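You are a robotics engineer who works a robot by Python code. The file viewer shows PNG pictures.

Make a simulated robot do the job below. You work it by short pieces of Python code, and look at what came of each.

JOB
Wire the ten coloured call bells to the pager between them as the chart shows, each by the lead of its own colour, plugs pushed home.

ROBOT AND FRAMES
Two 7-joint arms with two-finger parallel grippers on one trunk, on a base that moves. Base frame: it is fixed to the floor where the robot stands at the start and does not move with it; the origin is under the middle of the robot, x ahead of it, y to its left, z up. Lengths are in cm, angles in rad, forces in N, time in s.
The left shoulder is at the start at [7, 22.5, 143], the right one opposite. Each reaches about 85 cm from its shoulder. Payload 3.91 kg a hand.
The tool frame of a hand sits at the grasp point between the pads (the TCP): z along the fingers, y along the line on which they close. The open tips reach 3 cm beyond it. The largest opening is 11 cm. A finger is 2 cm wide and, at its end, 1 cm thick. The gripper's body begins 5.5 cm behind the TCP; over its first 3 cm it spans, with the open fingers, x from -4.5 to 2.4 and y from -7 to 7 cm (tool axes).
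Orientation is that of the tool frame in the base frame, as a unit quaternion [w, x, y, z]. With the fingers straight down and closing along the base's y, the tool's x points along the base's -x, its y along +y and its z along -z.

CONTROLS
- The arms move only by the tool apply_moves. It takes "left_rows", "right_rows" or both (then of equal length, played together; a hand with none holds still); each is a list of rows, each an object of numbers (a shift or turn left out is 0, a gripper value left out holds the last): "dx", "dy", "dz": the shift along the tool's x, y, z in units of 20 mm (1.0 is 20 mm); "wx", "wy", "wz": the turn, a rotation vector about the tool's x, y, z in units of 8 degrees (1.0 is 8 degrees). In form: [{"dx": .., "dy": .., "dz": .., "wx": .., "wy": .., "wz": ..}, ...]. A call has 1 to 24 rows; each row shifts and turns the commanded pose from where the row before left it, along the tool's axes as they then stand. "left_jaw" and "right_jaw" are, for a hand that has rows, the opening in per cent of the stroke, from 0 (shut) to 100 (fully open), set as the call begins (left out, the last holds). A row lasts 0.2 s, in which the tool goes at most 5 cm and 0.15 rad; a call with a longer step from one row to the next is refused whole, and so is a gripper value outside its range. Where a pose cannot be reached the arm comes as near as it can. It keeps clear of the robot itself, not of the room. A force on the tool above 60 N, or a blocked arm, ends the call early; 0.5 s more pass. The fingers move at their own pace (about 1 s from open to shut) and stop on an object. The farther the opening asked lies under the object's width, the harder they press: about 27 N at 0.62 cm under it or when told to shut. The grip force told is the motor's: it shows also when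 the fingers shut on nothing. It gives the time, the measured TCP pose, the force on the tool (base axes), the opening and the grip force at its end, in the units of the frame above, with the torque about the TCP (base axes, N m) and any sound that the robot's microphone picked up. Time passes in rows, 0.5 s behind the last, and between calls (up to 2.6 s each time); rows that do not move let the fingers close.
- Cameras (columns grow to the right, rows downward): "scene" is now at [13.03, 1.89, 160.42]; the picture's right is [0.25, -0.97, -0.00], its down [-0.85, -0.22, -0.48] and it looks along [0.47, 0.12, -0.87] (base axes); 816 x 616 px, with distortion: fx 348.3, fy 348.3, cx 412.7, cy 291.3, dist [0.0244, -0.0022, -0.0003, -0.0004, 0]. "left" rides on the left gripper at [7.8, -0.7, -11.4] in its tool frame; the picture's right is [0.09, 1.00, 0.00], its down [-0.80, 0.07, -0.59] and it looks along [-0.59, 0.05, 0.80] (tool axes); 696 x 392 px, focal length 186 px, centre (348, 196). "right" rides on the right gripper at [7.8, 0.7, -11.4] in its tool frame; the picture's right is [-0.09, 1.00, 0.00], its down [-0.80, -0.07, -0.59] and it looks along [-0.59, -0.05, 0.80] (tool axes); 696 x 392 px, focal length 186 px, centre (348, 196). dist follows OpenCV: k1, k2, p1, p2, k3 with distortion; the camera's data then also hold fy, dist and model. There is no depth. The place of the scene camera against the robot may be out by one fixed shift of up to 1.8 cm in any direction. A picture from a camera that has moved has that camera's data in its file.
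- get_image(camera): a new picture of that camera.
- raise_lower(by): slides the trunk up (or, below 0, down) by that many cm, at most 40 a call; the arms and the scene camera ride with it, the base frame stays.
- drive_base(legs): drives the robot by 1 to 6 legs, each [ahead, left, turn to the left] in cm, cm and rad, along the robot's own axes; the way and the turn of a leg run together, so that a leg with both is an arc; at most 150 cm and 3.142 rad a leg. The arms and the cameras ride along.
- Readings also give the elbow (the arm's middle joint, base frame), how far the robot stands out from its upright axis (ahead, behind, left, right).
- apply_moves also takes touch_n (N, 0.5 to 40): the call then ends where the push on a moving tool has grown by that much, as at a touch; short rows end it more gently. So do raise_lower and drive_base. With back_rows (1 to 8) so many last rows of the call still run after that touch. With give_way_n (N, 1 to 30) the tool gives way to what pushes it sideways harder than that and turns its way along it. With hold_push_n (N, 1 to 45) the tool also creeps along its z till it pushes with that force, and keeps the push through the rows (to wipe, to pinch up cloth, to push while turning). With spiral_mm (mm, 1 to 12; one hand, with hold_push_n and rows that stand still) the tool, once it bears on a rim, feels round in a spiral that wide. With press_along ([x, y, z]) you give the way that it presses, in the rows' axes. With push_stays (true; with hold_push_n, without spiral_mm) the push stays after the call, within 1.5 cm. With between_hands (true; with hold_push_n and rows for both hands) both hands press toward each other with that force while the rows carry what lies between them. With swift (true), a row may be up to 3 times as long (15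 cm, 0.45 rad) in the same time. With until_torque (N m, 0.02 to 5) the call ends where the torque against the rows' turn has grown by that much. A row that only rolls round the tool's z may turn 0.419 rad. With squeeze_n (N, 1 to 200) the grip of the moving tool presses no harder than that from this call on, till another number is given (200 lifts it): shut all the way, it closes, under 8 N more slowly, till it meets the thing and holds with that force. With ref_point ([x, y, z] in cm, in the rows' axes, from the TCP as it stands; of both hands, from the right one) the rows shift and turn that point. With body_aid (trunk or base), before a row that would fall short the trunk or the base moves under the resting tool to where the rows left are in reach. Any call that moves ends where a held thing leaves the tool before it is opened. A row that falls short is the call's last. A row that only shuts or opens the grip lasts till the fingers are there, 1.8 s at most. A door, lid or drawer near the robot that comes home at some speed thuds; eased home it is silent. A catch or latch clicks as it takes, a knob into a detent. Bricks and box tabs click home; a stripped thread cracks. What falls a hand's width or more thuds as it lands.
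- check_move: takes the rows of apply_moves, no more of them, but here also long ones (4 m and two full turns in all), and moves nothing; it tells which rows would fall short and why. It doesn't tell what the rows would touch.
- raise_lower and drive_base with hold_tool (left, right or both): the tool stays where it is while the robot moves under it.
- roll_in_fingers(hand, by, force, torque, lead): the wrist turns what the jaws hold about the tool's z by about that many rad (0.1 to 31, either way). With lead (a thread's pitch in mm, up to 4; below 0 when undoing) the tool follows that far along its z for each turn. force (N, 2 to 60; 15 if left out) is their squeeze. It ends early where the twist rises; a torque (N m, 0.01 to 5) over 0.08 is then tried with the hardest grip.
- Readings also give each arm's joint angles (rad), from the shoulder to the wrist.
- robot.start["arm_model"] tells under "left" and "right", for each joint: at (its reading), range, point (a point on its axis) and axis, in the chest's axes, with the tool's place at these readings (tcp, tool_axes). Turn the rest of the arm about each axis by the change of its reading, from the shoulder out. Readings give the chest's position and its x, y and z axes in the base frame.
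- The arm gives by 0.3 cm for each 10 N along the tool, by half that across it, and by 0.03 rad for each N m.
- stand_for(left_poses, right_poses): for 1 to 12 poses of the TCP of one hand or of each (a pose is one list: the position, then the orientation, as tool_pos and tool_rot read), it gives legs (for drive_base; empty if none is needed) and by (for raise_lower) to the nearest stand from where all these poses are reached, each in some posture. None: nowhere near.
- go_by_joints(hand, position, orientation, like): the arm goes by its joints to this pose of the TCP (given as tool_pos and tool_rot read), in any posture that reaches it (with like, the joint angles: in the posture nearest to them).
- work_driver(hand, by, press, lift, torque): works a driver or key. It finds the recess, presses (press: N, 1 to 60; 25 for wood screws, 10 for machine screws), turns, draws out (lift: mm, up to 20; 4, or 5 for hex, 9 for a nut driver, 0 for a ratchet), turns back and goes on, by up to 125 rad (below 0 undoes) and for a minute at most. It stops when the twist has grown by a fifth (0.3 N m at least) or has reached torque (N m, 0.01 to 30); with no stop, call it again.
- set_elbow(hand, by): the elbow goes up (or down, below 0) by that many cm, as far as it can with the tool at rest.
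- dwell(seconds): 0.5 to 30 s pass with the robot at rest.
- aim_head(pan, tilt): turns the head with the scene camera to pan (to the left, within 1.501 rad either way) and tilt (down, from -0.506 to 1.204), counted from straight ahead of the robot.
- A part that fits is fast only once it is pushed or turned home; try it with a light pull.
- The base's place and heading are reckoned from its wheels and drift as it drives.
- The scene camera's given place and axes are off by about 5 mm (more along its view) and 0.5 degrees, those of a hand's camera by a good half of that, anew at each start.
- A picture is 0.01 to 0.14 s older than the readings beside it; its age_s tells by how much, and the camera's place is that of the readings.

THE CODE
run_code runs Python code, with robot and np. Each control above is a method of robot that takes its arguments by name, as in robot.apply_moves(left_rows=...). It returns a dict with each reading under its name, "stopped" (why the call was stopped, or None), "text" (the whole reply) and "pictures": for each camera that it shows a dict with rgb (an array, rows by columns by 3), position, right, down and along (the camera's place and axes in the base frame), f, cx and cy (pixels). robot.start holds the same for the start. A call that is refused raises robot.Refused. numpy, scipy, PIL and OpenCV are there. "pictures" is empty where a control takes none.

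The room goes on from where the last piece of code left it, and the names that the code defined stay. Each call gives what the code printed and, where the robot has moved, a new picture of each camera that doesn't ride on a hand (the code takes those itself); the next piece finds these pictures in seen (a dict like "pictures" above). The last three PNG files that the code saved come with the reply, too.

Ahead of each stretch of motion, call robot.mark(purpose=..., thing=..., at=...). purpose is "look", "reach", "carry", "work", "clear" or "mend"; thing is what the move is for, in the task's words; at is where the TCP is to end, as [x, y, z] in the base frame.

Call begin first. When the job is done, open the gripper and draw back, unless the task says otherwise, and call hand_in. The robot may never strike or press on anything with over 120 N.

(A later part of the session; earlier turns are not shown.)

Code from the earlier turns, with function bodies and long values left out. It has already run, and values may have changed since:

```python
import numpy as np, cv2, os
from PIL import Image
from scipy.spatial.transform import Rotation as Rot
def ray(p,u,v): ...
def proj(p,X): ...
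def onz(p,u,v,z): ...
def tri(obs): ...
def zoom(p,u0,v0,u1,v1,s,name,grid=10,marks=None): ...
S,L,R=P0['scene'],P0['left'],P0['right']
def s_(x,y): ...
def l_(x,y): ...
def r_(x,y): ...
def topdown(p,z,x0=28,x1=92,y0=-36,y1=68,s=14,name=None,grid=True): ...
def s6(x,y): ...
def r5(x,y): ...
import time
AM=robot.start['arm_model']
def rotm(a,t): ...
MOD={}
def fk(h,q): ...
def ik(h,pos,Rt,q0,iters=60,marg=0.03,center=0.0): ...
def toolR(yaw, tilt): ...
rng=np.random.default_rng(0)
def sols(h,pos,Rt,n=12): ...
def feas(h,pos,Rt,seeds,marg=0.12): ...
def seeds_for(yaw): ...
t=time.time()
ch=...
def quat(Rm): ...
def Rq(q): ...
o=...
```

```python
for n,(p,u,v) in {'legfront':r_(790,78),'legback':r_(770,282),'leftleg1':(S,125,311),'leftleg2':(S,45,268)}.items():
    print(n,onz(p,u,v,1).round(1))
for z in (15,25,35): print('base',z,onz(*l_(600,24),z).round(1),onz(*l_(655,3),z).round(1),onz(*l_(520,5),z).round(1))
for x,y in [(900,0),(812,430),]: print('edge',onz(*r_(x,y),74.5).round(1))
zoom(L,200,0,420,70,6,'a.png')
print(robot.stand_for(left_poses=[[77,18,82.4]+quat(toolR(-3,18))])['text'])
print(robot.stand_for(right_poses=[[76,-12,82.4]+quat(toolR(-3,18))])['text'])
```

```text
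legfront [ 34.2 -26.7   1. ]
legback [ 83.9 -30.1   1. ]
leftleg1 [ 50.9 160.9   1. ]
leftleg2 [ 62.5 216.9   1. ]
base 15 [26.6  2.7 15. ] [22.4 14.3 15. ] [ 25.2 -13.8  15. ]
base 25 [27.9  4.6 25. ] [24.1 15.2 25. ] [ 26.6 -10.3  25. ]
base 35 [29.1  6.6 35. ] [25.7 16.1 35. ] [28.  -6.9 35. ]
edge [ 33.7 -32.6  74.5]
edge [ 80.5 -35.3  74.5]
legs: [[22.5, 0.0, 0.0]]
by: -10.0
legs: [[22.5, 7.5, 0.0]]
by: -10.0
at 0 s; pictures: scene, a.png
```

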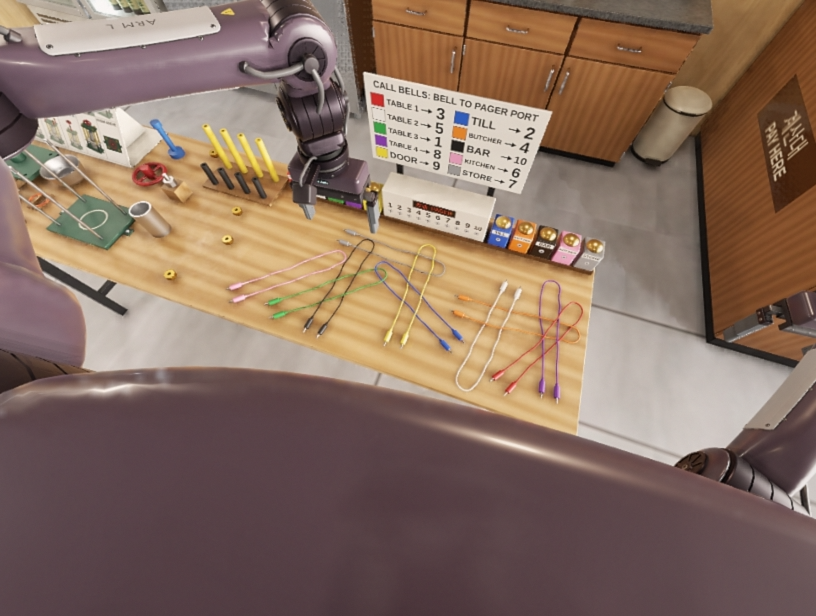

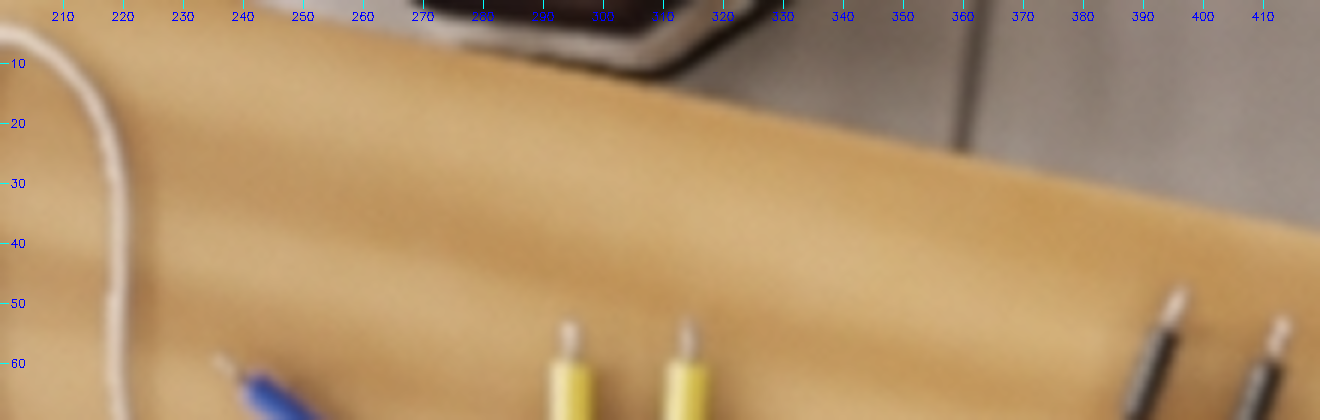

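```python
robot.mark(purpose='reach',thing='orange lead plug',at=[59,1,83])
o=robot.drive_base(legs=[[15.5,20.5,-0.058]])
print(o['text'])
if not o['stopped']:
    o=robot.raise_lower(by=-19); print(o['text'])
ST=o
P1={c:robot.get_image(camera=c)['pictures'][c] for c in ['scene','left','right']}
zoom(P1['left'],0,0,696,392,2,'a.png',grid=50); zoom(P1['right'],0,0,696,392,2,'b.png',grid=50)
zoom(P1['scene'],200,100,760,420,2.7,'c.png',grid=20)
```

```text
time_s: 2.4
left_tool_pos: [66.2, 42.06, 114.46]
left_tool_rot: [-0.002, 0.033, 0.999, -0.001]
left_contact_force: [0.5, -1.1, 0.4]
left_moment: [-0.03, -0.03, 0.0]
left_width: 11.0
left_gripper_force: 0.1
left_joint angles: [1.648, 0.901, -1.731, 1.737, -1.463, 0.028, 2.405]
left_elbow: [46.23, 62.82, 144.32]
right_tool_pos: [60.78, -33.37, 106.56]
right_tool_rot: [-0.001, 0.032, 0.999, 0.0]
right_contact_force: [0.5, 0.0, 1.0]
right_moment: [-0.02, 0.05, -0.04]
right_width: 10.99
right_gripper_force: 0.0
right_joint angles: [0.349, 0.251, 0.529, 1.459, 0.096, -1.885, -0.672]
right_elbow: [32.51, -11.9, 116.4]
trunk travel left (down, up): [-92.5, 1.5]
robot x, y, heading: [15.89, 19.65, -0.067]
stands out: [53.9, 26.5, 52.0, 57.4]
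chest position: [16.84, 19.94, 142.99]
chest axes: [[0.9979, -0.0646, -0.0049], [0.0646, 0.9979, -0.0004], [0.0049, 0.0001, 1.0]]
head pan, tilt: [0.258, 1.061]
time_s: 5.3
left_tool_pos: [66.07, 42.04, 95.65]
left_tool_rot: [-0.001, 0.033, 0.999, -0.001]
left_contact_force: [0.3, -0.2, 0.4]
left_moment: [0.01, 0.0, 0.01]
left_width: 11.0
left_gripper_force: 0.0
left_joint angles: [1.644, 0.899, -1.737, 1.731, -1.456, 0.026, 2.402]
left_elbow: [46.22, 63.09, 125.23]
right_tool_pos: [60.55, -33.51, 87.64]
right_tool_rot: [0.0, 0.032, 0.999, 0.0]
right_contact_force: [-0.1, 0.2, 0.3]
right_moment: [0.01, -0.03, 0.0]
right_width: 10.99
right_gripper_force: 0.0
right_joint angles: [0.349, 0.251, 0.527, 1.45, 0.101, -1.878, -0.675]
right_elbow: [32.56, -11.88, 97.81]
trunk travel left (down, up): [-73.5, 20.5]
robot x, y, heading: [15.88, 19.64, -0.067]
stands out: [53.7, 26.5, 51.9, 57.5]
chest position: [16.73, 19.8, 124.36]
chest axes: [[0.9979, -0.0648, -0.0038], [0.0648, 0.9979, 0.0002], [0.0038, -0.0004, 1.0]]
head pan, tilt: [0.258, 1.061]
at 5 s; pictures: scene, a.png, b.png, c.png
```

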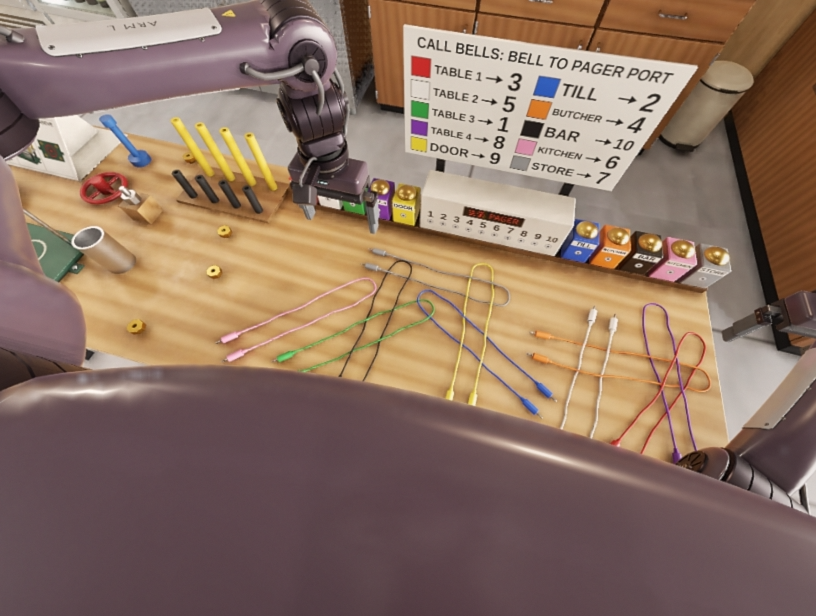

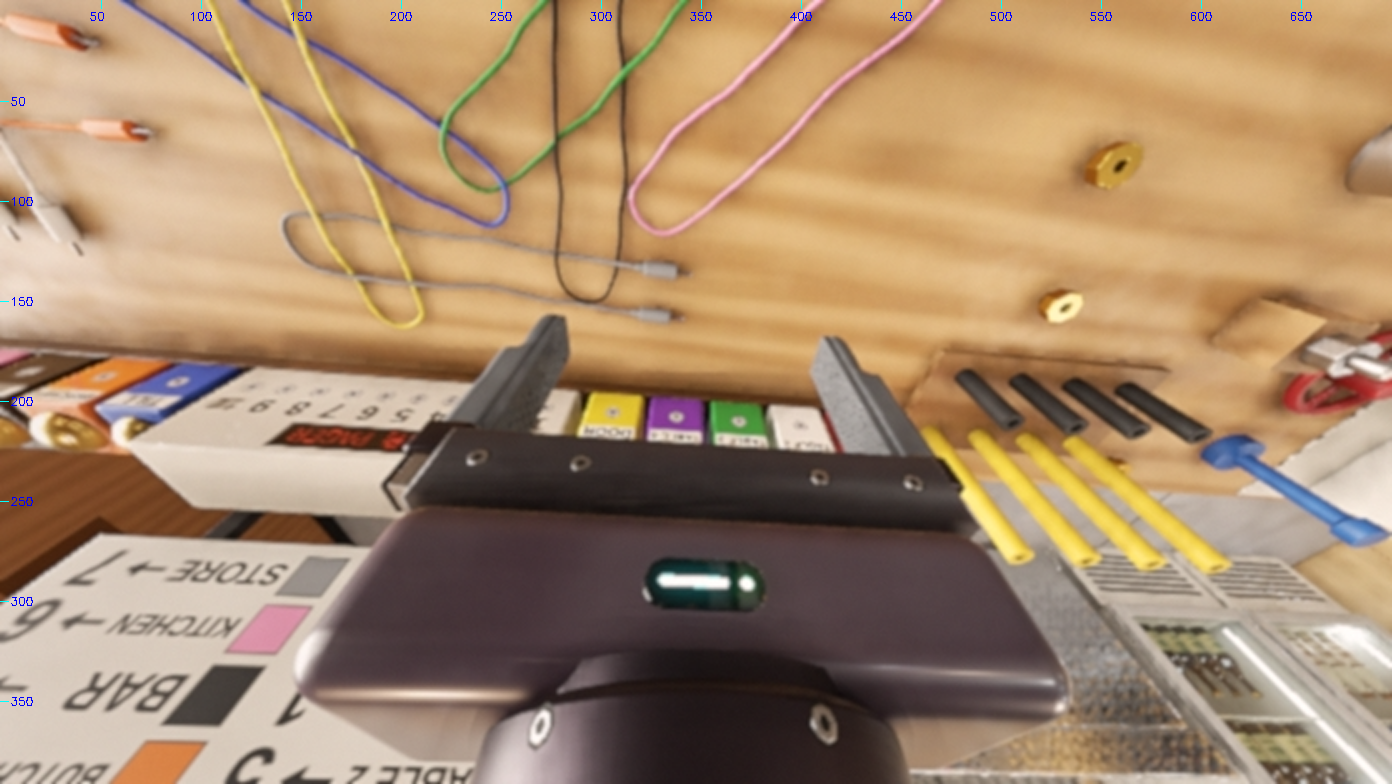

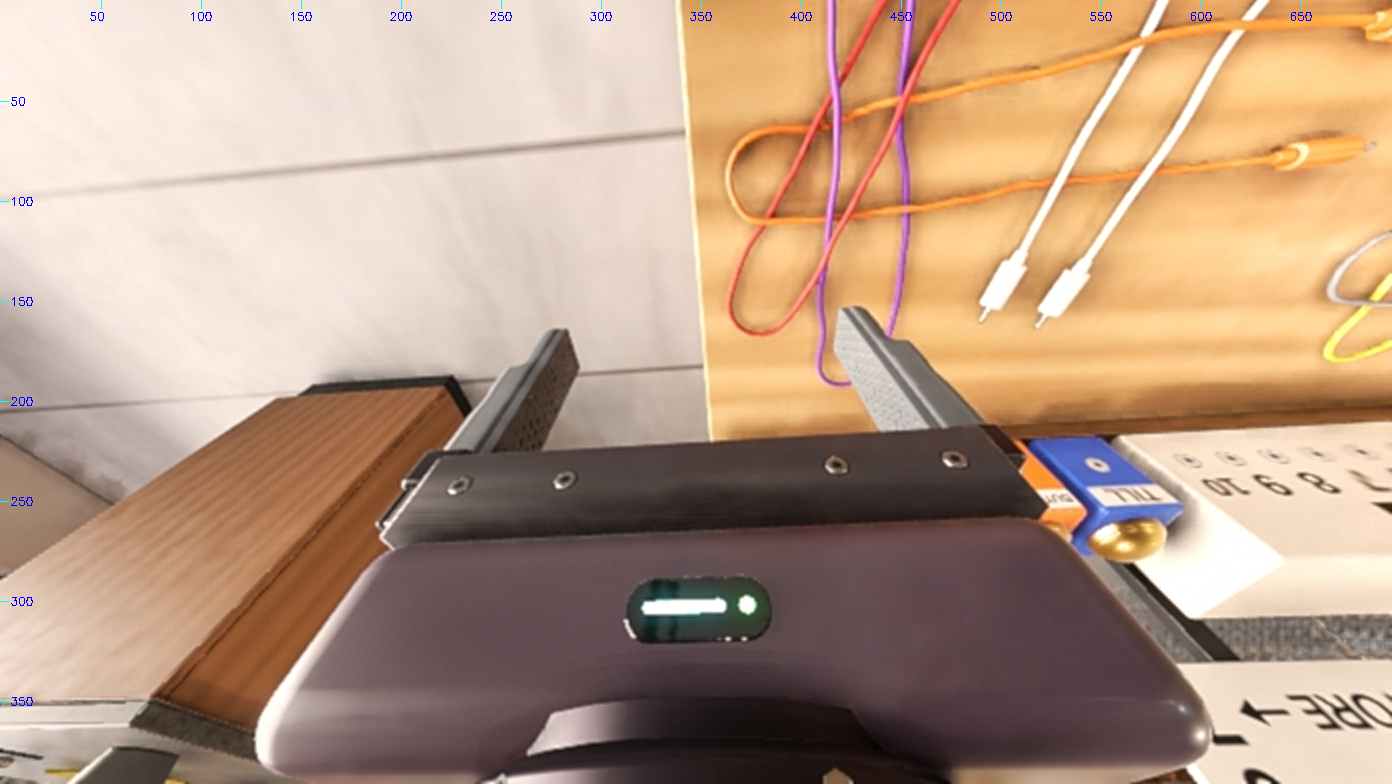

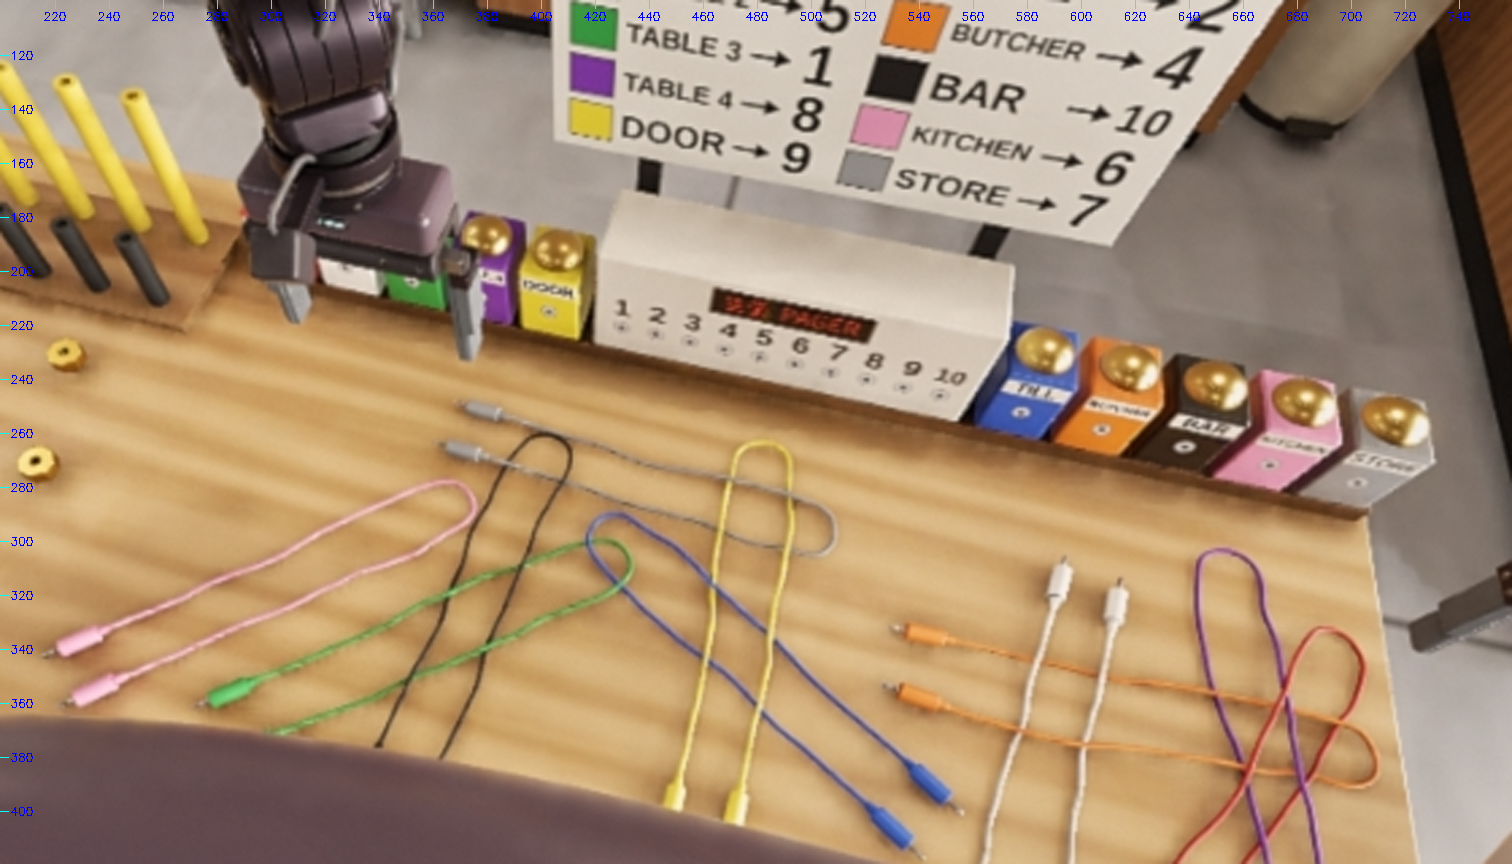

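```python
R1=P1['right'];L1=P1['left'];S1=P1['scene']
def toolcam(p,st,h='right'):
    Rt=Rq(st[h+'_tool_rot']); t=np.array(st[h+'_tool_pos'])
    return dict(position=Rt.T@(p['position']-t),right=Rt.T@p['right'],down=Rt.T@p['down'],along=Rt.T@p['along'],f=p['f'],cx=p['cx'],cy=p['cy'])
TC=toolcam(R1,ST); print(TC); print(toolcam(R,robot.start)); print(ST['right_tool_rot'],ST['right_tool_pos'])
mk=proj(TC,np.array([[x,y,z] for x in(-1,1) for y in(-5.5,5.5,-6.5,6.5) for z in (3,)]+[[x,y,0] for x in(-1,1) for y in(-5.5,5.5)]))
a=zoom(R1,215,145,305,235,8,None,marks=mk); b=zoom(R1,405,145,495,235,8,None,marks=mk)
Image.fromarray(np.hstack([a,b])).save('a.png')
zoom(R1,480,130,696,260,7,'b.png')
zoom(L1,30,170,430,230,4,'c.png')
```

```text
{'position': array([  7.85402851,   0.74888998, -11.4       ]), 'right': array([-0.09034769,  0.99592375,  0.001     ]), 'down': array([-0.80166043, -0.07214291, -0.5934    ]), 'along': array([-0.59099874, -0.05448873,  0.8049    ]), 'f': 186.3, 'cx': 348.0, 'cy': 196.0}
{'position': array([  7.92485678,   0.64      , -11.19839029]), 'right': array([-8.79972960e-02,  9.96100000e-01, -8.51994592e-04]), 'down': array([-0.7994208 , -0.0713    , -0.59640244]), 'along': array([-0.59421566, -0.0518    ,  0.80272957]), 'f': 186.3, 'cx': 348.0, 'cy': 196.0}
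[0.0, 0.032, 0.999, 0.0] [60.55, -33.51, 87.64]
at 5 s; pictures: a.png, b.png, c.png
```

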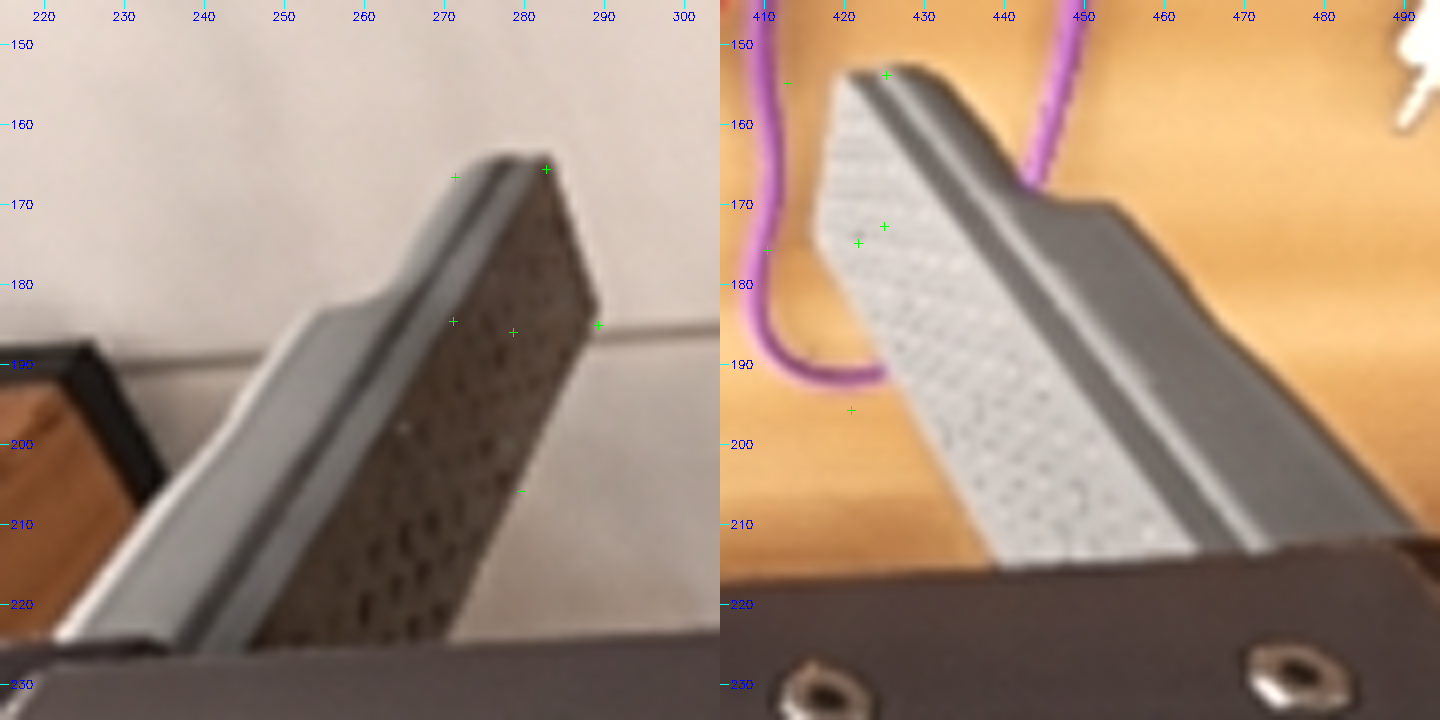

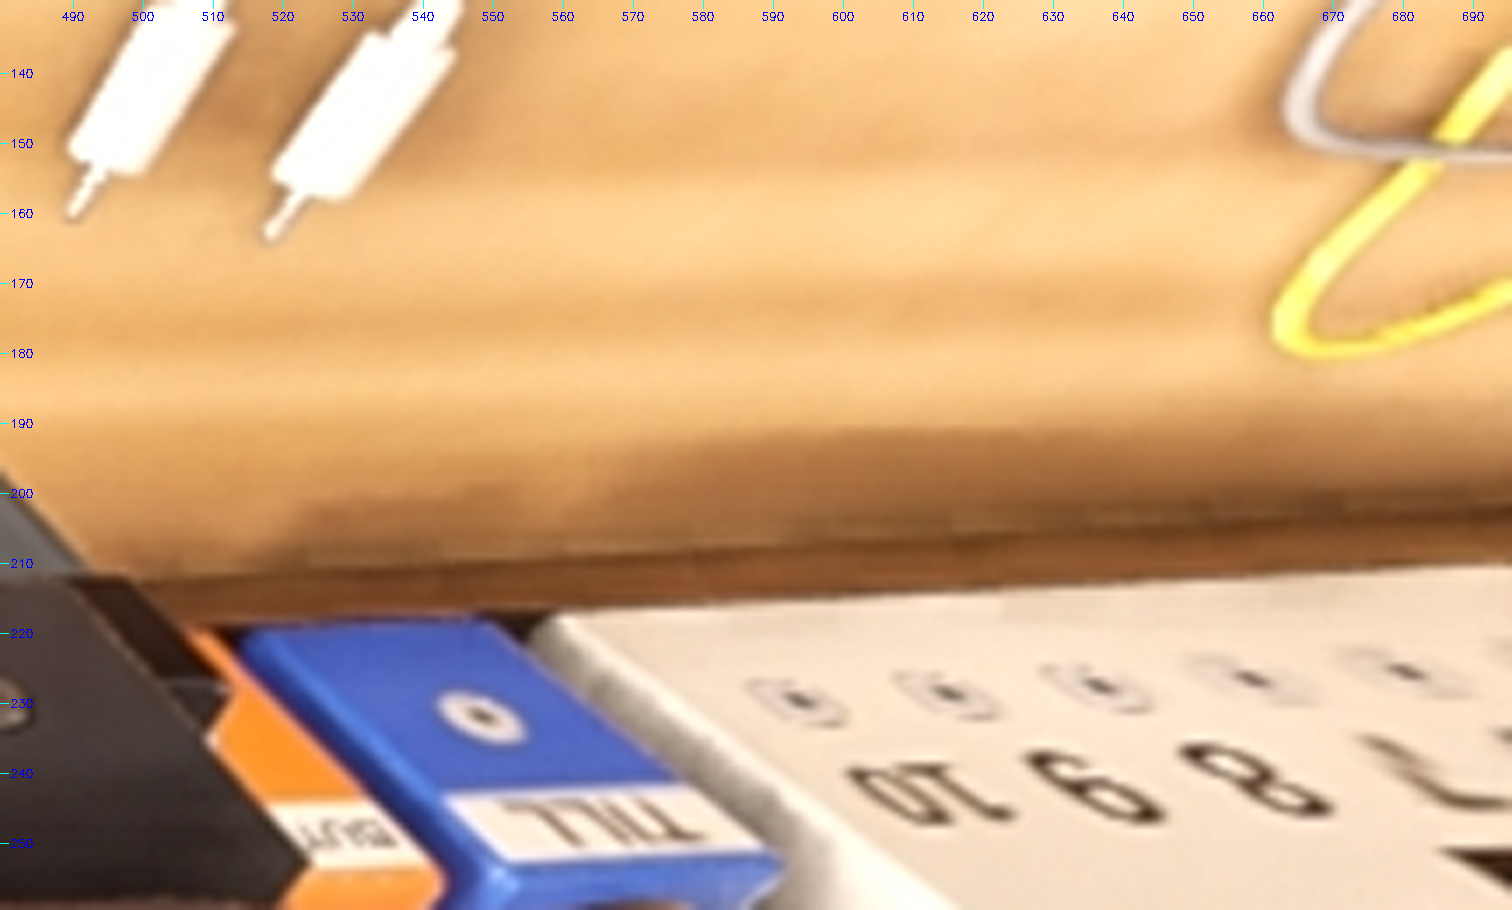

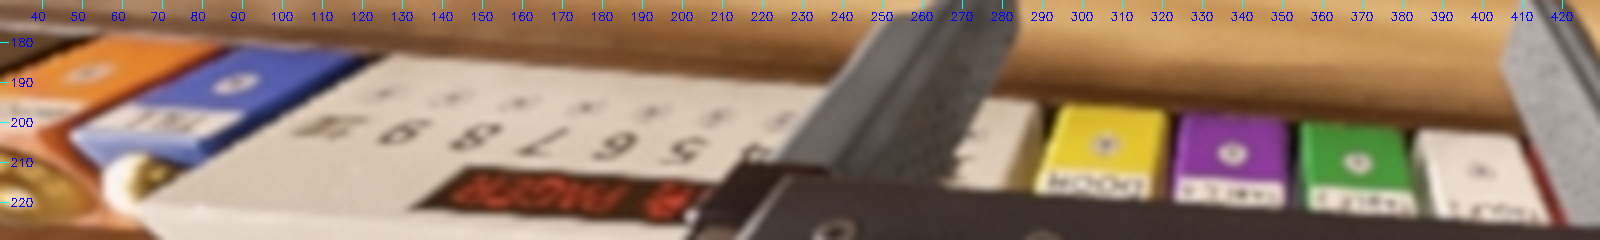

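```python
from scipy.optimize import least_squares
def zc(u0,v0,s): return lambda x,y:(u0+(x+0.5)/s-0.5,v0+(y+0.5)/s-0.5)
OBS=[]  # (picture key, point name, u, v, sigma)
PIC={'S0':(S,'scene',0),'L0':(L,'left',0),'R0':(R,'right',0),'S1':(S1,'scene',1),'L1':(L1,'left',1),'R1':(R1,'right',1)}
def add(k,f,d,sg=0.5):
    for n,xy in d.items(): OBS.append((k,n,*f(*xy),sg))
add('S0',zc(370,160,6),dict(p1=(123,306),p2=(179,321),p3=(235,335),p4=(291,351),p5=(348,366),p6=(405,380),p7=(464,396),p8=(521,411),p9=(579,427),p10=(638,441),blue=(768,477),orange=(896,512),black=(1028,547),pink=(1163,583),grey=(1300,620)))
add('S1',zc(200,100,2.7),dict(p1=(621,327),p2=(655,334),p3=(690,341),p4=(724,349),p5=(759,356),p6=(795,364),p7=(830,372),p8=(866,379),p9=(903,387),p10=(940,395),blue=(1020,412),orange=(1101,429),black=(1184,447),pink=(1270,465),grey=(1357,483),yellow=(548,311)))
add('R1',zc(480,130,7),dict(blue=(482,717),p10=(797,700),p9=(947,692),p8=(1098,685),p7=(1250,678),p6=(1405,671)),0.4)
add('L1',zc(30,170,4),dict(orange=(90,73),blue=(236,83),p10=(385,93),p9=(452,98),p8=(519,102),p7=(585,107),p6=(651,112),p5=(717,117),p4=(782,121),yellow=(1106,145),purple=(1233,153),green=(1357,162),white=(1480,170)))
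add('R0',zc(400,190,5),dict(grey=(141,119),blue=(600,114),p10=(722,113),p1=(1225,107),yellow=(1340,108)))
add('S0',zc(200,60,3.5),{'Qpu1':(1248,1160),'Qpu2':(1197,1143),'Qr1':(1087,1148),'Qr2':(1042,1103),'Qw1':(1112,818),'Qw2':(1063,794),'Qo1':(921,831),'Qo2':(906,887),'Qb1':(901,963),'Qb2':(858,999),'Qy1':(715,977),'Qy2':(657,969),'Qpi1':(124,793),'Qpi2':(136,835),'Qg1':(257,847),'Qg2':(276,892),'Qk1':(428,943),'Qk2':(379,923),'Qgy1':(528,603),'Qgy2':(505,640)},0.8)
add('L0',zc(0,0,2),{'Qpu1':(203,58),'Qpu2':(239,67),'Qr1':(302,47),'Qr2':(349,77),'Qw1':(412,294),'Qw2':(445,304),'Qo1':(503,268),'Qo2':(500,229),'Qb1':(482,172),'Qb2':(495,138),'Qy1':(590,136),'Qy2':(628,135),'Qpi1':(994,207),'Qpi2':(986,174),'Qg1':(904,182),'Qg2':(889,148),'Qk1':(784,126),'Qk2':(818,137),'Qgy1':(762,368),'Qgy2':(768,346)},0.8)
add('R0',zc(420,0,5),{'Qpu1':(301,207),'Qpu2':(403,206),'Qr1':(660,87),'Qr2':(733,167),'Qw1':(388,818),'Qw2':(465,829),'Qo1':(762,687),'Qo2':(850,568),'Qb1':(923,400),'Qb2':(1069,279)},0.8)
add('S1',zc(200,100,2.7),{'Qw1':(1116,604),'Qw2':(1059,580),'Qo1':(926,634),'Qo2':(918,696),'Qb1':(930,782),'Qb2':(891,828),'Qpi1':(79,641),'Qpi2':(96,689),'Qg1':(228,693),'Qgy1':(481,410),'Qgy2':(463,452)},0.8)
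add('L1',zc(0,0,2),{'Qgy1':(656,316),'Qgy2':(660,270),'Qo1':(112,130),'Qo2':(48,31),'Qw2':(59,223)},0.8)
add('R1',zc(0,0,2),{'Qw1':(1003,285),'Qw2':(1063,291),'Qo1':(1328,151)},0.8)
SN=['red','white','green','purple','yellow']+['p%d'%i for i in range(1,11)]+['blue','orange','black','pink','grey']
def sock_t(n,pp,bp,off):
    i=SN.index(n)
    if i<5: return off+bp*(4-i)
    if i<15: return pp*(9.5-i)
    return -off-bp*(i-15)
def corr(p,c,od=None,sh=None):
    B=np.stack([p['right'],p['down'],p['along']],1); B=Rot.from_matrix(B).as_matrix()
    pos=p['position']+B@c[:3]; B=B@Rot.from_rotvec(c[3:6]).as_matrix()
    if od is not None:
        Rz=Rot.from_euler('z',od[2]).as_matrix(); c0=np.array([16,20,0.]); pos=Rz@(pos-c0)+c0+[od[0],od[1],0]; B=Rz@B
    q=dict(p); q.update(position=pos,right=B[:,0],down=B[:,1],along=B[:,2]); return q
QN=sorted({o[1] for o in OBS if o[1][0]=='Q'})
def unpack(x):
    cam={'scene':x[0:6],'left':x[6:12],'right':x[12:18]}; od0=x[18:21]; g=x[21:29]; Q=x[29:].reshape(-1,2)
    X={}
    for n in SN:
        t=sock_t(n,g[4],g[5],g[6]); X[n]=np.array([g[0]-t*np.sin(g[3]),g[1]+t*np.cos(g[3]),g[2]])
    for n,q in zip(QN,Q): X[n]=np.r_[q,g[7]]
    return cam,od0,g,X
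def res(x):
    cam,od0,g,X=unpack(x)
    pc={k:corr(p,cam[c],od0 if s==0 else None) for k,(p,c,s) in PIC.items()}
    r=[(proj(pc[k],X[n])-[u,v])/sg for k,n,u,v,sg in OBS]
    pri=np.r_[x[0:3]/1.0,x[3:6]/0.008,x[6:9]/0.25,x[9:12]/0.005,x[12:15]/0.25,x[15:18]/0.005,x[18:20]/1.0,x[20]/0.01]
    return np.r_[np.ravel(r),pri]
Q0=[onz(PIC[[o for o in OBS if o[1]==n][0][0]][0],*[o for o in OBS if o[1]==n][0][2:4],75.1)[:2] for n in QN]
x0=np.r_[np.zeros(21),79,13,79.7,-0.06,2.9,6.2,19,75.1,np.ravel(Q0)]
sol=least_squares(res,x0,loss='soft_l1',f_scale=2)
cam,od0,g,XW=unpack(sol.x)
cov=np.linalg.inv(sol.jac.T@sol.jac); sd=np.sqrt(np.diag(cov))
np.set_printoptions(suppress=True,precision=3,linewidth=160)
print('rms',np.sqrt(np.mean(sol.fun**2)));print(cam,od0,g,sd[:29],sep='\n')
for n in XW: print(n,XW[n].round(2))
rr=sol.fun[:2*len(OBS)].reshape(-1,2)
print([(o[0],o[1],r_.round(1)) for o,r_ in zip(OBS,rr) if np.abs(r_).max()>2])
```

```text
rms 0.5009528146801907
{'scene': array([-0.934,  0.455, -0.437, -0.008,  0.006, -0.003]), 'left': array([-0.07 ,  0.189, -0.421,  0.003, -0.001,  0.002]), 'right': array([ 0.038, -0.154,  0.5  , -0.005, -0.003, -0.003])}
[ 0.386  0.538 -0.002]
[80.053 14.282 78.925 -0.073  2.99   6.268 19.884 74.772]
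[0.273 0.303 0.309 0.003 0.003 0.003 0.209 0.216 0.279 0.003 0.002 0.003 0.209 0.213 0.293 0.003 0.002 0.003 0.104 0.123 0.001 0.255 0.199 0.259 0.003 0.011
 0.025 0.069 0.267]
red [83.34 59.12 78.93]
white [82.88 52.87 78.93]
green [82.43 46.61 78.93]
purple [81.97 40.36 78.93]
yellow [81.51 34.11 78.93]
p1 [81.04 27.7  78.93]
p2 [80.82 24.72 78.93]
p3 [80.6  21.74 78.93]
p4 [80.38 18.76 78.93]
p5 [80.16 15.77 78.93]
p6 [79.94 12.79 78.93]
p7 [79.73  9.81 78.93]
p8 [79.51  6.83 78.93]
p9 [79.29  3.84 78.93]
p10 [79.07  0.86 78.93]
blue [78.6  -5.55 78.93]
orange [ 78.14 -11.8   78.93]
black [ 77.68 -18.05  78.93]
pink [ 77.22 -24.3   78.93]
grey [ 76.76 -30.55  78.93]
Qb1 [48.32 -0.14 74.77]
Qb2 [44.73  2.35 74.77]
Qg1 [44.99 50.6  74.77]
Qg2 [41.83 47.53 74.77]
Qgy1 [73.09 38.41 74.77]
Qgy2 [68.76 38.89 74.77]
Qk1 [40.81 34.87 74.77]
Qk2 [41.46 39.   74.77]
Qo1 [59.52  0.42 74.77]
Qo2 [54.46  0.84 74.77]
Qpi1 [46.72 62.94 74.77]
Qpi2 [43.45 60.09 74.77]
Qpu1 [ 40.19 -26.08  74.77]
Qpu2 [ 40.49 -22.61  74.77]
Qr1 [ 38.19 -15.24  74.77]
Qr2 [ 40.44 -11.71  74.77]
Qw1 [ 64.8  -13.99  74.77]
Qw2 [65.98 -9.82 74.77]
Qy1 [43.59 13.14 74.77]
Qy2 [43.12 17.47 74.77]
[('L0', 'Qr1', array([ 0.2, -2.1])), ('L0', 'Qo1', array([ 2.1, -0.5]))]
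at 5 s; pictures: none, as the robot has not moved
```

```python
# nominal camera in tool frame
def nomcam():
    a=np.array([-0.5931,-0.0522,0.8035]); r=np.array([-0.0872,0.9962,0.0]); r-=a*(a@r)/(a@a); a/=np.linalg.norm(a); r/=np.linalg.norm(r); d=np.cross(a,r)
    return dict(position=np.array([7.8,0.7,-11.4]),right=r,down=d,along=a,f=186.3,cx=348.,cy=196.)
NC=nomcam(); print(NC)
def tool_from_cam(p):
    B=Rot.from_matrix(np.stack([p['right'],p['down'],p['along']],1)).as_matrix(); Bn=np.stack([NC['right'],NC['down'],NC['along']],1)
    Rt=B@Bn.T; return p['position']-Rt@NC['position'],Rt
for p,st in ((R,robot.start),(R1,ST)):
    t,Rt=tool_from_cam(p); pf,Rf,_,_=fk('right',np.array(st['right_joint angles'])); C=np.array(st['chest axes']).T
    print(t,quat(Rt),'\n',st['right_tool_pos'],st['right_tool_rot'],'\n',C@pf+st['chest position'],np.round(quat(C@Rf),4))
FO=np.array([[283.5,163.8],[289.3,183.5],[419.2,153.7],[416.2,174.]])
def res2(x):
    w,gp=x[-2:]
    F=np.array([[w,-gp,3],[-w,-gp,3],[w,gp,3],[-w,gp,3]])
    return np.r_[res(x[:-2]),np.ravel(proj(corr(NC,x[12:18]),F)-FO)/0.5,(w-1)/0.05,(gp-5.5)/0.08]
sol2=least_squares(res2,np.r_[sol.x,1,5.5],loss='soft_l1',f_scale=2)
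cam,od0,g,XW=unpack(sol2.x[:-2]); print(cam,od0,g,sol2.x[-2:],sol2.fun[-10:],sep='\n')
CR=cam['right'].copy(); CS=cam['scene'].copy(); CL=cam['left'].copy()
TCc=corr(NC,CR)
for uv in [(452,170),(443,169),(432,154),(466,186),(491,211)]:
    o_,d_=ray(TCc,*uv); print(uv,(o_+d_*(0.8-o_[0])/d_[0]).round(2))
```

```text
{'position': array([  7.8,   0.7, -11.4]), 'right': array([-0.087,  0.996,  0.   ]), 'down': array([-0.8  , -0.07 , -0.595]), 'along': array([-0.593, -0.052,  0.803]), 'f': 186.3, 'cx': 348.0, 'cy': 196.0}
[ 47.75  -50.414 106.439] [-0.0012843703178358908, 0.0003507860091858066, 0.9999989863176756, 0.0005046837464206088] 
 [47.86, -50.36, 106.63] [-0.002, 0.0, 1.0, 0.0] 
 [ 47.394 -50.444 106.781] [ 0.002  0.001  1.    -0.   ]
[ 60.467 -33.486  87.621] [-0.0012354075847080348, 0.03352373690873767, 0.9994371267165769, -0.00025014453098299785] 
 [60.55, -33.51, 87.64] [0.0, 0.032, 0.999, 0.0] 
 [ 60.233 -33.483  87.82 ] [0.    0.032 1.    0.   ]
{'scene': array([-0.799,  0.516, -0.489, -0.007,  0.007, -0.003]), 'left': array([-0.186,  0.198, -0.406,  0.003, -0.001,  0.002]), 'right': array([-0.191, -0.113,  0.554, -0.005, -0.003, -0.003])}
[ 0.357  0.511 -0.002]
[80.111 14.123 78.896 -0.073  2.994  6.276 19.912 74.722]
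[0.954 5.525]
[-0.514  0.405  0.53  -0.305  0.06  -0.57  -0.269  0.527 -0.914  0.311]
(452, 170) [0.8  6.96 0.36]
(443, 169) [0.8  6.45 0.58]
(432, 154) [0.8  6.56 3.04]
(466, 186) [ 0.8   6.93 -1.59]
(491, 211) [ 0.8   7.04 -3.85]
at 5 s; pictures: none, as the robot has not moved
```

```python
from scipy.interpolate import PchipInterpolator
TH=18.0; ZP=74.72; ZS=78.90; YAWS=np.degrees(g[3])
GF,GU=0.9,2.65   # plug body centre: ahead of / below the TCP
def fwd(yaw): return np.array([np.cos(np.radians(yaw)),np.sin(np.radians(yaw)),0])
def lat(yaw): return fwd(yaw+90)
UP=np.array([0,0,1.])
def pose_of(st,h='right'): return np.array(st[h+'_tool_pos'],float),Rq(st[h+'_tool_rot'])
def yaw_tilt(Rt,near=0):
    y=np.degrees(np.arctan2(-Rt[0,1],Rt[1,1])); y+=360*np.round((near-y)/360)
    return y,np.degrees(np.arctan2(Rt[:,2]@fwd(y),-Rt[2,2]))
def rows_from(poses):
    rows=[]
    for (p0,R0),(p1,R1_) in zip(poses[:-1],poses[1:]):
        d=R0.T@(p1-p0)/2.0; w=np.degrees(Rot.from_matrix(R0.T@R1_).as_rotvec())/8.0
        rows.append(dict(dx=float(d[0]),dy=float(d[1]),dz=float(d[2]),wx=float(w[0]),wy=float(w[1]),wz=float(w[2])))
    return rows
def path(start,way,yaw0=0,vmax=3.6,wmax=0.145,n=None,ease=True):
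    """way: list of (pos,yaw,tilt); smooth curve through them; returns poses"""
    p0,R0=start; y0,t0=yaw_tilt(R0,yaw0)
    K=np.array([np.r_[p0,y0,t0]]+[np.r_[w[0],w[1],w[2]] for w in way],float)
    seg=np.maximum(np.linalg.norm(np.diff(K[:,:3],axis=0),axis=1)/vmax,np.radians(np.linalg.norm(np.diff(K[:,3:],axis=0),axis=1))/wmax)
    s=np.r_[0,np.cumsum(np.maximum(seg,1e-3))]
    f=PchipInterpolator(s,K) if len(K)>2 else (lambda t:K[0]+np.outer(t/s[-1],K[1]-K[0]))
    td=np.linspace(0,s[-1],600); D=f(td)
    c=np.r_[0,np.cumsum(np.maximum(np.linalg.norm(np.diff(D[:,:3],axis=0),axis=1)/vmax,np.radians(np.linalg.norm(np.diff(D[:,3:],axis=0),axis=1))/wmax)+1e-9)]
    if n is None:
        n=max(1,int(np.ceil(c[-1]+(1.1 if ease else 0))))
    wt=np.ones(n)
    if ease and n>=3: wt[0]=0.55; wt[-1]=0.35
    u=np.r_[0,np.cumsum(wt)]/wt.sum()
    D=f(np.interp(u*c[-1],c,td))
    E=Rot.from_matrix(R0@toolR(y0,t0).T).as_rotvec()
    return [(d[:3],Rot.from_rotvec(E*(1-a)).as_matrix()@toolR(d[3],d[4])) for d,a in zip(D,u)]
def brief(o,h='right'):
    p,Rt=pose_of(o,h); y,t=yaw_tilt(Rt,CY)
    print(f"t={o['time_s']} stop={o['stopped']} pos={p} yaw={y:.1f} tilt={t:.1f} F={o[h+'_contact_force']} M={o[h+'_moment']} w={o[h+'_width']} gf={o[h+'_gripper_force']} q={o[h+'_joint angles']} el={o[h+'_elbow']} chest={o['chest position']}")
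    known=('time_s','left_','right_','trunk travel','robot x','stands out','chest ','head pan')
    ex=[ln for ln in o['text'].split('\n') if not ln.startswith(known) or 'mean' in ln]
    if ex: print('   >>',' | '.join(ex))
CY=0
def grasp_tcp(c,yaw,dz=0): return np.array([c[0],c[1],ZP])-GF*fwd(yaw)+UP*(GU+dz)
def chk(way,yaw0=0):
    ps=path(pose_of(ST),way,yaw0=yaw0,vmax=16,wmax=0.75,ease=False)
    o=robot.check_move(right_rows=rows_from(ps)); print(len(ps)-1,o['text'])
    return o
ins=lambda n,back=0,up=0: XW[n]-fwd(YAWS)*(2.4+back)+UP*(GU+up)
o=chk([(grasp_tcp(XW['Qw2'],-8,4),-8,TH),(grasp_tcp(XW['Qw2'],-8,0),-8,TH),(ins('p5',5,4),YAWS,TH),(ins('p5'),YAWS,TH),(grasp_tcp(XW['Qo1'],88,6),88,TH),(grasp_tcp(XW['Qo1'],88,0),88,TH),(ins('p2',5,4),YAWS,TH),(ins('p2'),YAWS,TH)])
print(o.keys())
o=chk([(grasp_tcp(XW['Qw2'],-8,6),-8,TH),(grasp_tcp(XW['Qb1'],215,6),215,TH),(grasp_tcp(XW['Qb1'],215,0),215,TH)])
o=chk([(grasp_tcp(XW['Qw2'],-8,6),-8,TH),(grasp_tcp(XW['Qb1'],215,6),-145,TH),(grasp_tcp(XW['Qb1'],215,0),-145,TH)])
o=chk([(grasp_tcp(XW['Qw2'],-8,6),-8,TH),(grasp_tcp(XW['Qy1'],180,6),180,TH),(grasp_tcp(XW['Qy1'],180,0),180,TH)])
```

```text
10 right hand would fall short: row 5 (row 5: the arm would meet the robot's body; short by 5.9 cm and 0.384 rad; the last pose is in reach with the trunk moved by -5.0 cm; with body_aid the robot looks for a place from which the rows are in reach)
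dict_keys(['stopped', 'text', 'right hand would fall short', 'pictures'])
8 right hand would fall short: row 5, 6, 7, 8 (row 5: the arm would meet the robot's body; short by 0.4 cm and 0.087 rad; another posture of the arm reaches the last pose; with body_aid the robot looks for a place from which the rows are in reach)
6 right hand would fall short: row 5, 6 (row 5: joint 6 at its end (1 is at the shoulder); short by 2.2 cm and 0.314 rad; another posture of the arm reaches the last pose; with body_aid the robot looks for a place from which the rows are in reach)
7 right hand would fall short: row 6, 7 (row 6: joint 6 at its end (1 is at the shoulder); short by 3.1 cm and 0.401 rad; another posture of the arm reaches the last pose; with body_aid the robot looks for a place from which the rows are in reach)
at 5 s; pictures: scene
```

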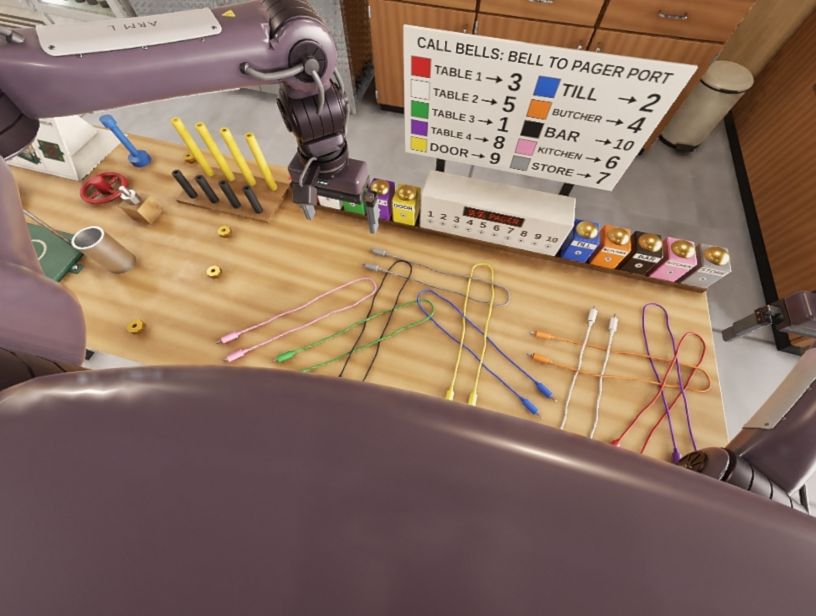

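```python
def to_chest(pos,Rt,st=None,db=0,dz=0):
    st=st or ST; C=Rot.from_matrix(np.array(st['chest axes']).T).as_matrix(); c=np.array(st['chest position'])+C[:,1]*db+UP*dz
    return C.T@(pos-c),C.T@Rt
def ik_fix(h,pos,Rt,q0,j,val):
    m=MOD[h]; q=np.array(q0,float); q[j]=val; idx=[i for i in range(7) if i!=j]
    for it in range(40):
        p,Rc,P,A=fk(h,q); e=np.r_[pos-p,20*Rot.from_matrix(Rt@Rc.T).as_rotvec()]
        if np.linalg.norm(e)<0.02: break
        J=np.vstack([np.cross(A,p-P).T,20*A.T])[:,idx]
        dq=J.T@np.linalg.solve(J@J.T+0.3*np.eye(6),e); n=np.abs(dq).max()
        q[idx]+=dq*min(1,0.3/n); q[3]=max(q[3],0.15)
    return q,np.linalg.norm(e)
def family(pos,yaw,db=0,dz=0,h='right',tilt=TH):
    p,Rt=to_chest(pos,toolR(yaw,tilt),db=db,dz=dz); out=[]
    q=np.array([1.1,0.5,-1.0,1.1,-0.9,-0.8,1.2-np.radians(yaw)*(1 if h=='right' else -1)])
    for v in np.arange(-0.2,-2.3,-0.3):
        qq,e=ik_fix(h,p,Rt,q,2,v)
        mg=np.minimum(qq-MOD[h]['rng'][:,0],MOD[h]['rng'][:,1]-qq)
        if e<0.1: out.append(f"   {qq.round(2)} margin {mg.min():.2f} (j{mg.argmin()+1}) elbow {fk(h,qq)[2][3].round(0)}")
    return '\n'.join(out)
for n,pos,yaw,db in [('white',grasp_tcp(XW['Qw2'],-8,4),-8,0),('p5',ins('p5'),YAWS,0),('p2',ins('p2'),YAWS,0),('orange',grasp_tcp(XW['Qo1'],88),88,0),('blue',grasp_tcp(XW['Qb1'],215),215,0),('yellow',grasp_tcp(XW['Qy1'],180),180,10),('purple',grasp_tcp(XW['Qpu1'],180),180,10),('greybell',ins('grey'),YAWS,0),('greypick',grasp_tcp(XW['Qgy1'],88),88,25)]:
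    print(n); print(family(pos,yaw,db))
```

```text
white
   [ 0.25  0.52 -0.2   1.6  -1.3  -1.08  1.6 ] margin 0.16 (j5) elbow [ 15. -37. -25.]
   [ 0.39  0.72 -0.5   1.61 -1.24 -0.89  1.8 ] margin 0.22 (j5) elbow [ 17. -42. -21.]
   [ 0.57  0.85 -0.8   1.63 -1.17 -0.74  1.94] margin 0.30 (j5) elbow [ 19. -44. -17.]
   [ 0.78  0.93 -1.1   1.65 -1.09 -0.63  2.05] margin 0.38 (j5) elbow [ 21. -45. -13.]
   [ 1.    0.96 -1.4   1.66 -1.01 -0.53  2.15] margin 0.46 (j5) elbow [ 22. -46. -10.]
   [ 1.22  0.95 -1.7   1.68 -0.92 -0.45  2.25] margin 0.54 (j5) elbow [ 24. -46.  -7.]
   [ 1.44  0.91 -2.    1.69 -0.83 -0.37  2.35] margin 0.57 (j3) elbow [ 26. -45.  -3.]
p5
   [ 0.56 -0.16 -0.5   1.04  0.09 -1.33  0.44] margin 0.24 (j2) elbow [ 24. -17. -24.]
   [ 0.85  0.01 -0.8   0.87 -0.9  -1.09  1.58] margin 0.41 (j2) elbow [ 30. -21. -19.]
   [ 1.01  0.03 -1.1   0.8  -1.04 -0.83  1.89] margin 0.42 (j5) elbow [ 32. -22. -15.]
   [ 1.15  0.03 -1.4   0.78 -1.07 -0.58  2.12] margin 0.39 (j5) elbow [ 34. -21. -12.]
   [ 1.28  0.01 -1.7   0.8  -1.04 -0.34  2.32] margin 0.41 (j2) elbow [ 35. -21.  -9.]
   [ 1.4  -0.04 -2.    0.84 -0.96 -0.12  2.53] margin 0.36 (j2) elbow [ 36. -19.  -6.]
p2
   [ 0.71 -0.42 -0.5   0.66  0.4  -1.19  0.26] margin -0.02 (j2) elbow [ 26.  -9. -19.]
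   [ 0.91 -0.25 -0.8   0.58 -0.61 -1.1   1.36] margin 0.15 (j2) elbow [ 30. -14. -16.]
   [ 1.1  -0.31 -1.1   0.37 -0.87 -0.81  1.75] margin 0.10 (j2) elbow [ 32. -12. -12.]
   [ 1.2  -0.43 -1.4   0.15 -0.95 -0.5   1.94] margin -0.02 (j2) elbow [31. -8. -9.]
orange
   [ 0.31  0.37 -0.2   1.4  -1.63 -0.85  0.16] margin -0.17 (j5) elbow [ 17. -33. -26.]
   [ 0.4   0.57 -0.5   1.45 -1.47 -0.6   0.25] margin -0.00 (j5) elbow [ 18. -38. -23.]
   [ 0.55  0.71 -0.8   1.49 -1.32 -0.41  0.34] margin 0.14 (j5) elbow [ 20. -41. -19.]
   [ 0.73  0.8  -1.1   1.52 -1.19 -0.26  0.44] margin 0.28 (j5) elbow [ 22. -43. -16.]
   [ 0.93  0.84 -1.4   1.55 -1.06 -0.14  0.53] margin 0.41 (j5) elbow [ 24. -43. -12.]
   [ 1.14  0.84 -1.7   1.58 -0.92 -0.04  0.63] margin 0.54 (j5) elbow [ 26. -44.  -9.]
   [ 1.34  0.8  -2.    1.61 -0.77  0.06  0.74] margin 0.57 (j3) elbow [ 28. -43.  -6.]
blue
   [ 0.23 -0.24 -0.2   1.38 -3.84 -1.09  0.29] margin -2.38 (j5) elbow [ 15. -15. -28.]
   [ 0.39  0.16 -0.5   1.34 -2.58 -1.15 -0.86] margin -1.11 (j5) elbow [ 19. -26. -27.]
   [ 0.51  0.39 -0.8   1.47 -2.11 -0.88 -1.14] margin -0.65 (j5) elbow [ 21. -32. -24.]
   [ 0.68  0.51 -1.1   1.54 -1.87 -0.66 -1.18] margin -0.40 (j5) elbow [ 24. -36. -20.]
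   [ 0.88  0.57 -1.4   1.6  -1.68 -0.47 -1.17] margin -0.22 (j5) elbow [ 27. -37. -16.]
   [ 1.1   0.58 -1.7   1.64 -1.51 -0.3  -1.13] margin -0.04 (j5) elbow [ 30. -37. -12.]
   [ 1.32  0.52 -2.    1.68 -1.32 -0.13 -1.05] margin 0.15 (j5) elbow [ 32. -36.  -7.]
yellow
   [ 0.17 -0.11 -0.2   1.49 -3.2  -1.16  0.22] margin -1.74 (j5) elbow [ 13. -19. -29.]
   [ 0.24  0.28 -0.5   1.61 -2.29 -0.94 -0.49] margin -0.82 (j5) elbow [ 15. -30. -28.]
   [ 0.39  0.5  -0.8   1.69 -1.95 -0.7  -0.6 ] margin -0.48 (j5) elbow [ 18. -36. -24.]
   [ 0.59  0.63 -1.1   1.74 -1.73 -0.52 -0.6 ] margin -0.26 (j5) elbow [ 21. -39. -20.]
   [ 0.82  0.68 -1.4   1.78 -1.55 -0.36 -0.57] margin -0.08 (j5) elbow [ 25. -40. -16.]
   [ 1.05  0.69 -1.7   1.81 -1.37 -0.23 -0.51] margin 0.09 (j5) elbow [ 28. -40. -12.]
   [ 1.28  0.63 -2.    1.85 -1.18 -0.1  -0.44] margin 0.28 (j5) elbow [ 30. -39.  -8.]
purple
   [ 0.02  1.12 -0.2   1.24 -1.58 -0.47 -1.85] margin -0.11 (j5) elbow [  9. -49. -13.]
   [ 0.14  1.25 -0.5   1.28 -1.46 -0.29 -1.79] margin 0.00 (j5) elbow [ 10. -51. -10.]
   [ 0.33  1.31 -0.8   1.31 -1.38 -0.18 -1.74] margin 0.08 (j5) elbow [ 11. -51.  -8.]
   [ 0.55  1.35 -1.1   1.33 -1.32 -0.1  -1.7 ] margin 0.15 (j5) elbow [ 12. -51.  -6.]
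   [ 0.79  1.37 -1.4   1.35 -1.27 -0.04 -1.67] margin 0.20 (j5) elbow [ 12. -51.  -5.]
   [ 1.03  1.37 -1.7   1.36 -1.22  0.01 -1.64] margin 0.25 (j5) elbow [ 13. -51.  -4.]
   [ 1.27  1.36 -2.    1.38 -1.16  0.06 -1.6 ] margin 0.30 (j5) elbow [ 14. -51.  -3.]
greybell
   [ 0.7   0.64 -0.2   0.77 -1.05 -0.78  0.84] margin 0.42 (j5) elbow [ 24. -40. -17.]
   [ 0.79  0.73 -0.5   0.75 -1.07 -0.57  1.03] margin 0.40 (j5) elbow [ 24. -42. -15.]
   [ 0.89  0.79 -0.8   0.77 -1.05 -0.39  1.18] margin 0.41 (j5) elbow [ 25. -43. -13.]
   [ 1.01  0.83 -1.1   0.79 -1.01 -0.22  1.33] margin 0.46 (j5) elbow [ 25. -43. -11.]
   [ 1.13  0.86 -1.4   0.82 -0.94 -0.07  1.48] margin 0.52 (j5) elbow [ 26. -44.  -9.]
   [ 1.26  0.86 -1.7   0.86 -0.85  0.06  1.63] margin 0.62 (j5) elbow [ 26. -44.  -6.]
   [ 1.4   0.85 -2.    0.91 -0.73  0.18  1.8 ] margin 0.57 (j3) elbow [ 27. -44.  -4.]
greypick
   [ 0.65 -0.03 -0.2   0.81 -1.21 -1.13 -0.24] margin 0.26 (j5) elbow [ 26. -21. -23.]
   [ 0.75  0.07 -0.5   0.77 -1.27 -0.85 -0.02] margin 0.19 (j5) elbow [ 28. -24. -21.]
   [ 0.86  0.15 -0.8   0.77 -1.26 -0.59  0.14] margin 0.20 (j5) elbow [ 30. -25. -18.]
   [ 0.96  0.2  -1.1   0.8  -1.22 -0.34  0.3 ] margin 0.25 (j5) elbow [ 31. -27. -16.]
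   [ 1.08  0.23 -1.4   0.85 -1.13 -0.1   0.46] margin 0.34 (j5) elbow [ 33. -27. -14.]
   [ 1.21  0.24 -1.7   0.92 -1.    0.1   0.64] margin 0.47 (j5) elbow [ 34. -28. -11.]
   [ 1.34  0.21 -2.    0.99 -0.81  0.28  0.85] margin 0.57 (j3) elbow [ 35. -27.  -7.]
at 5 s; pictures: none, as the robot has not moved
```

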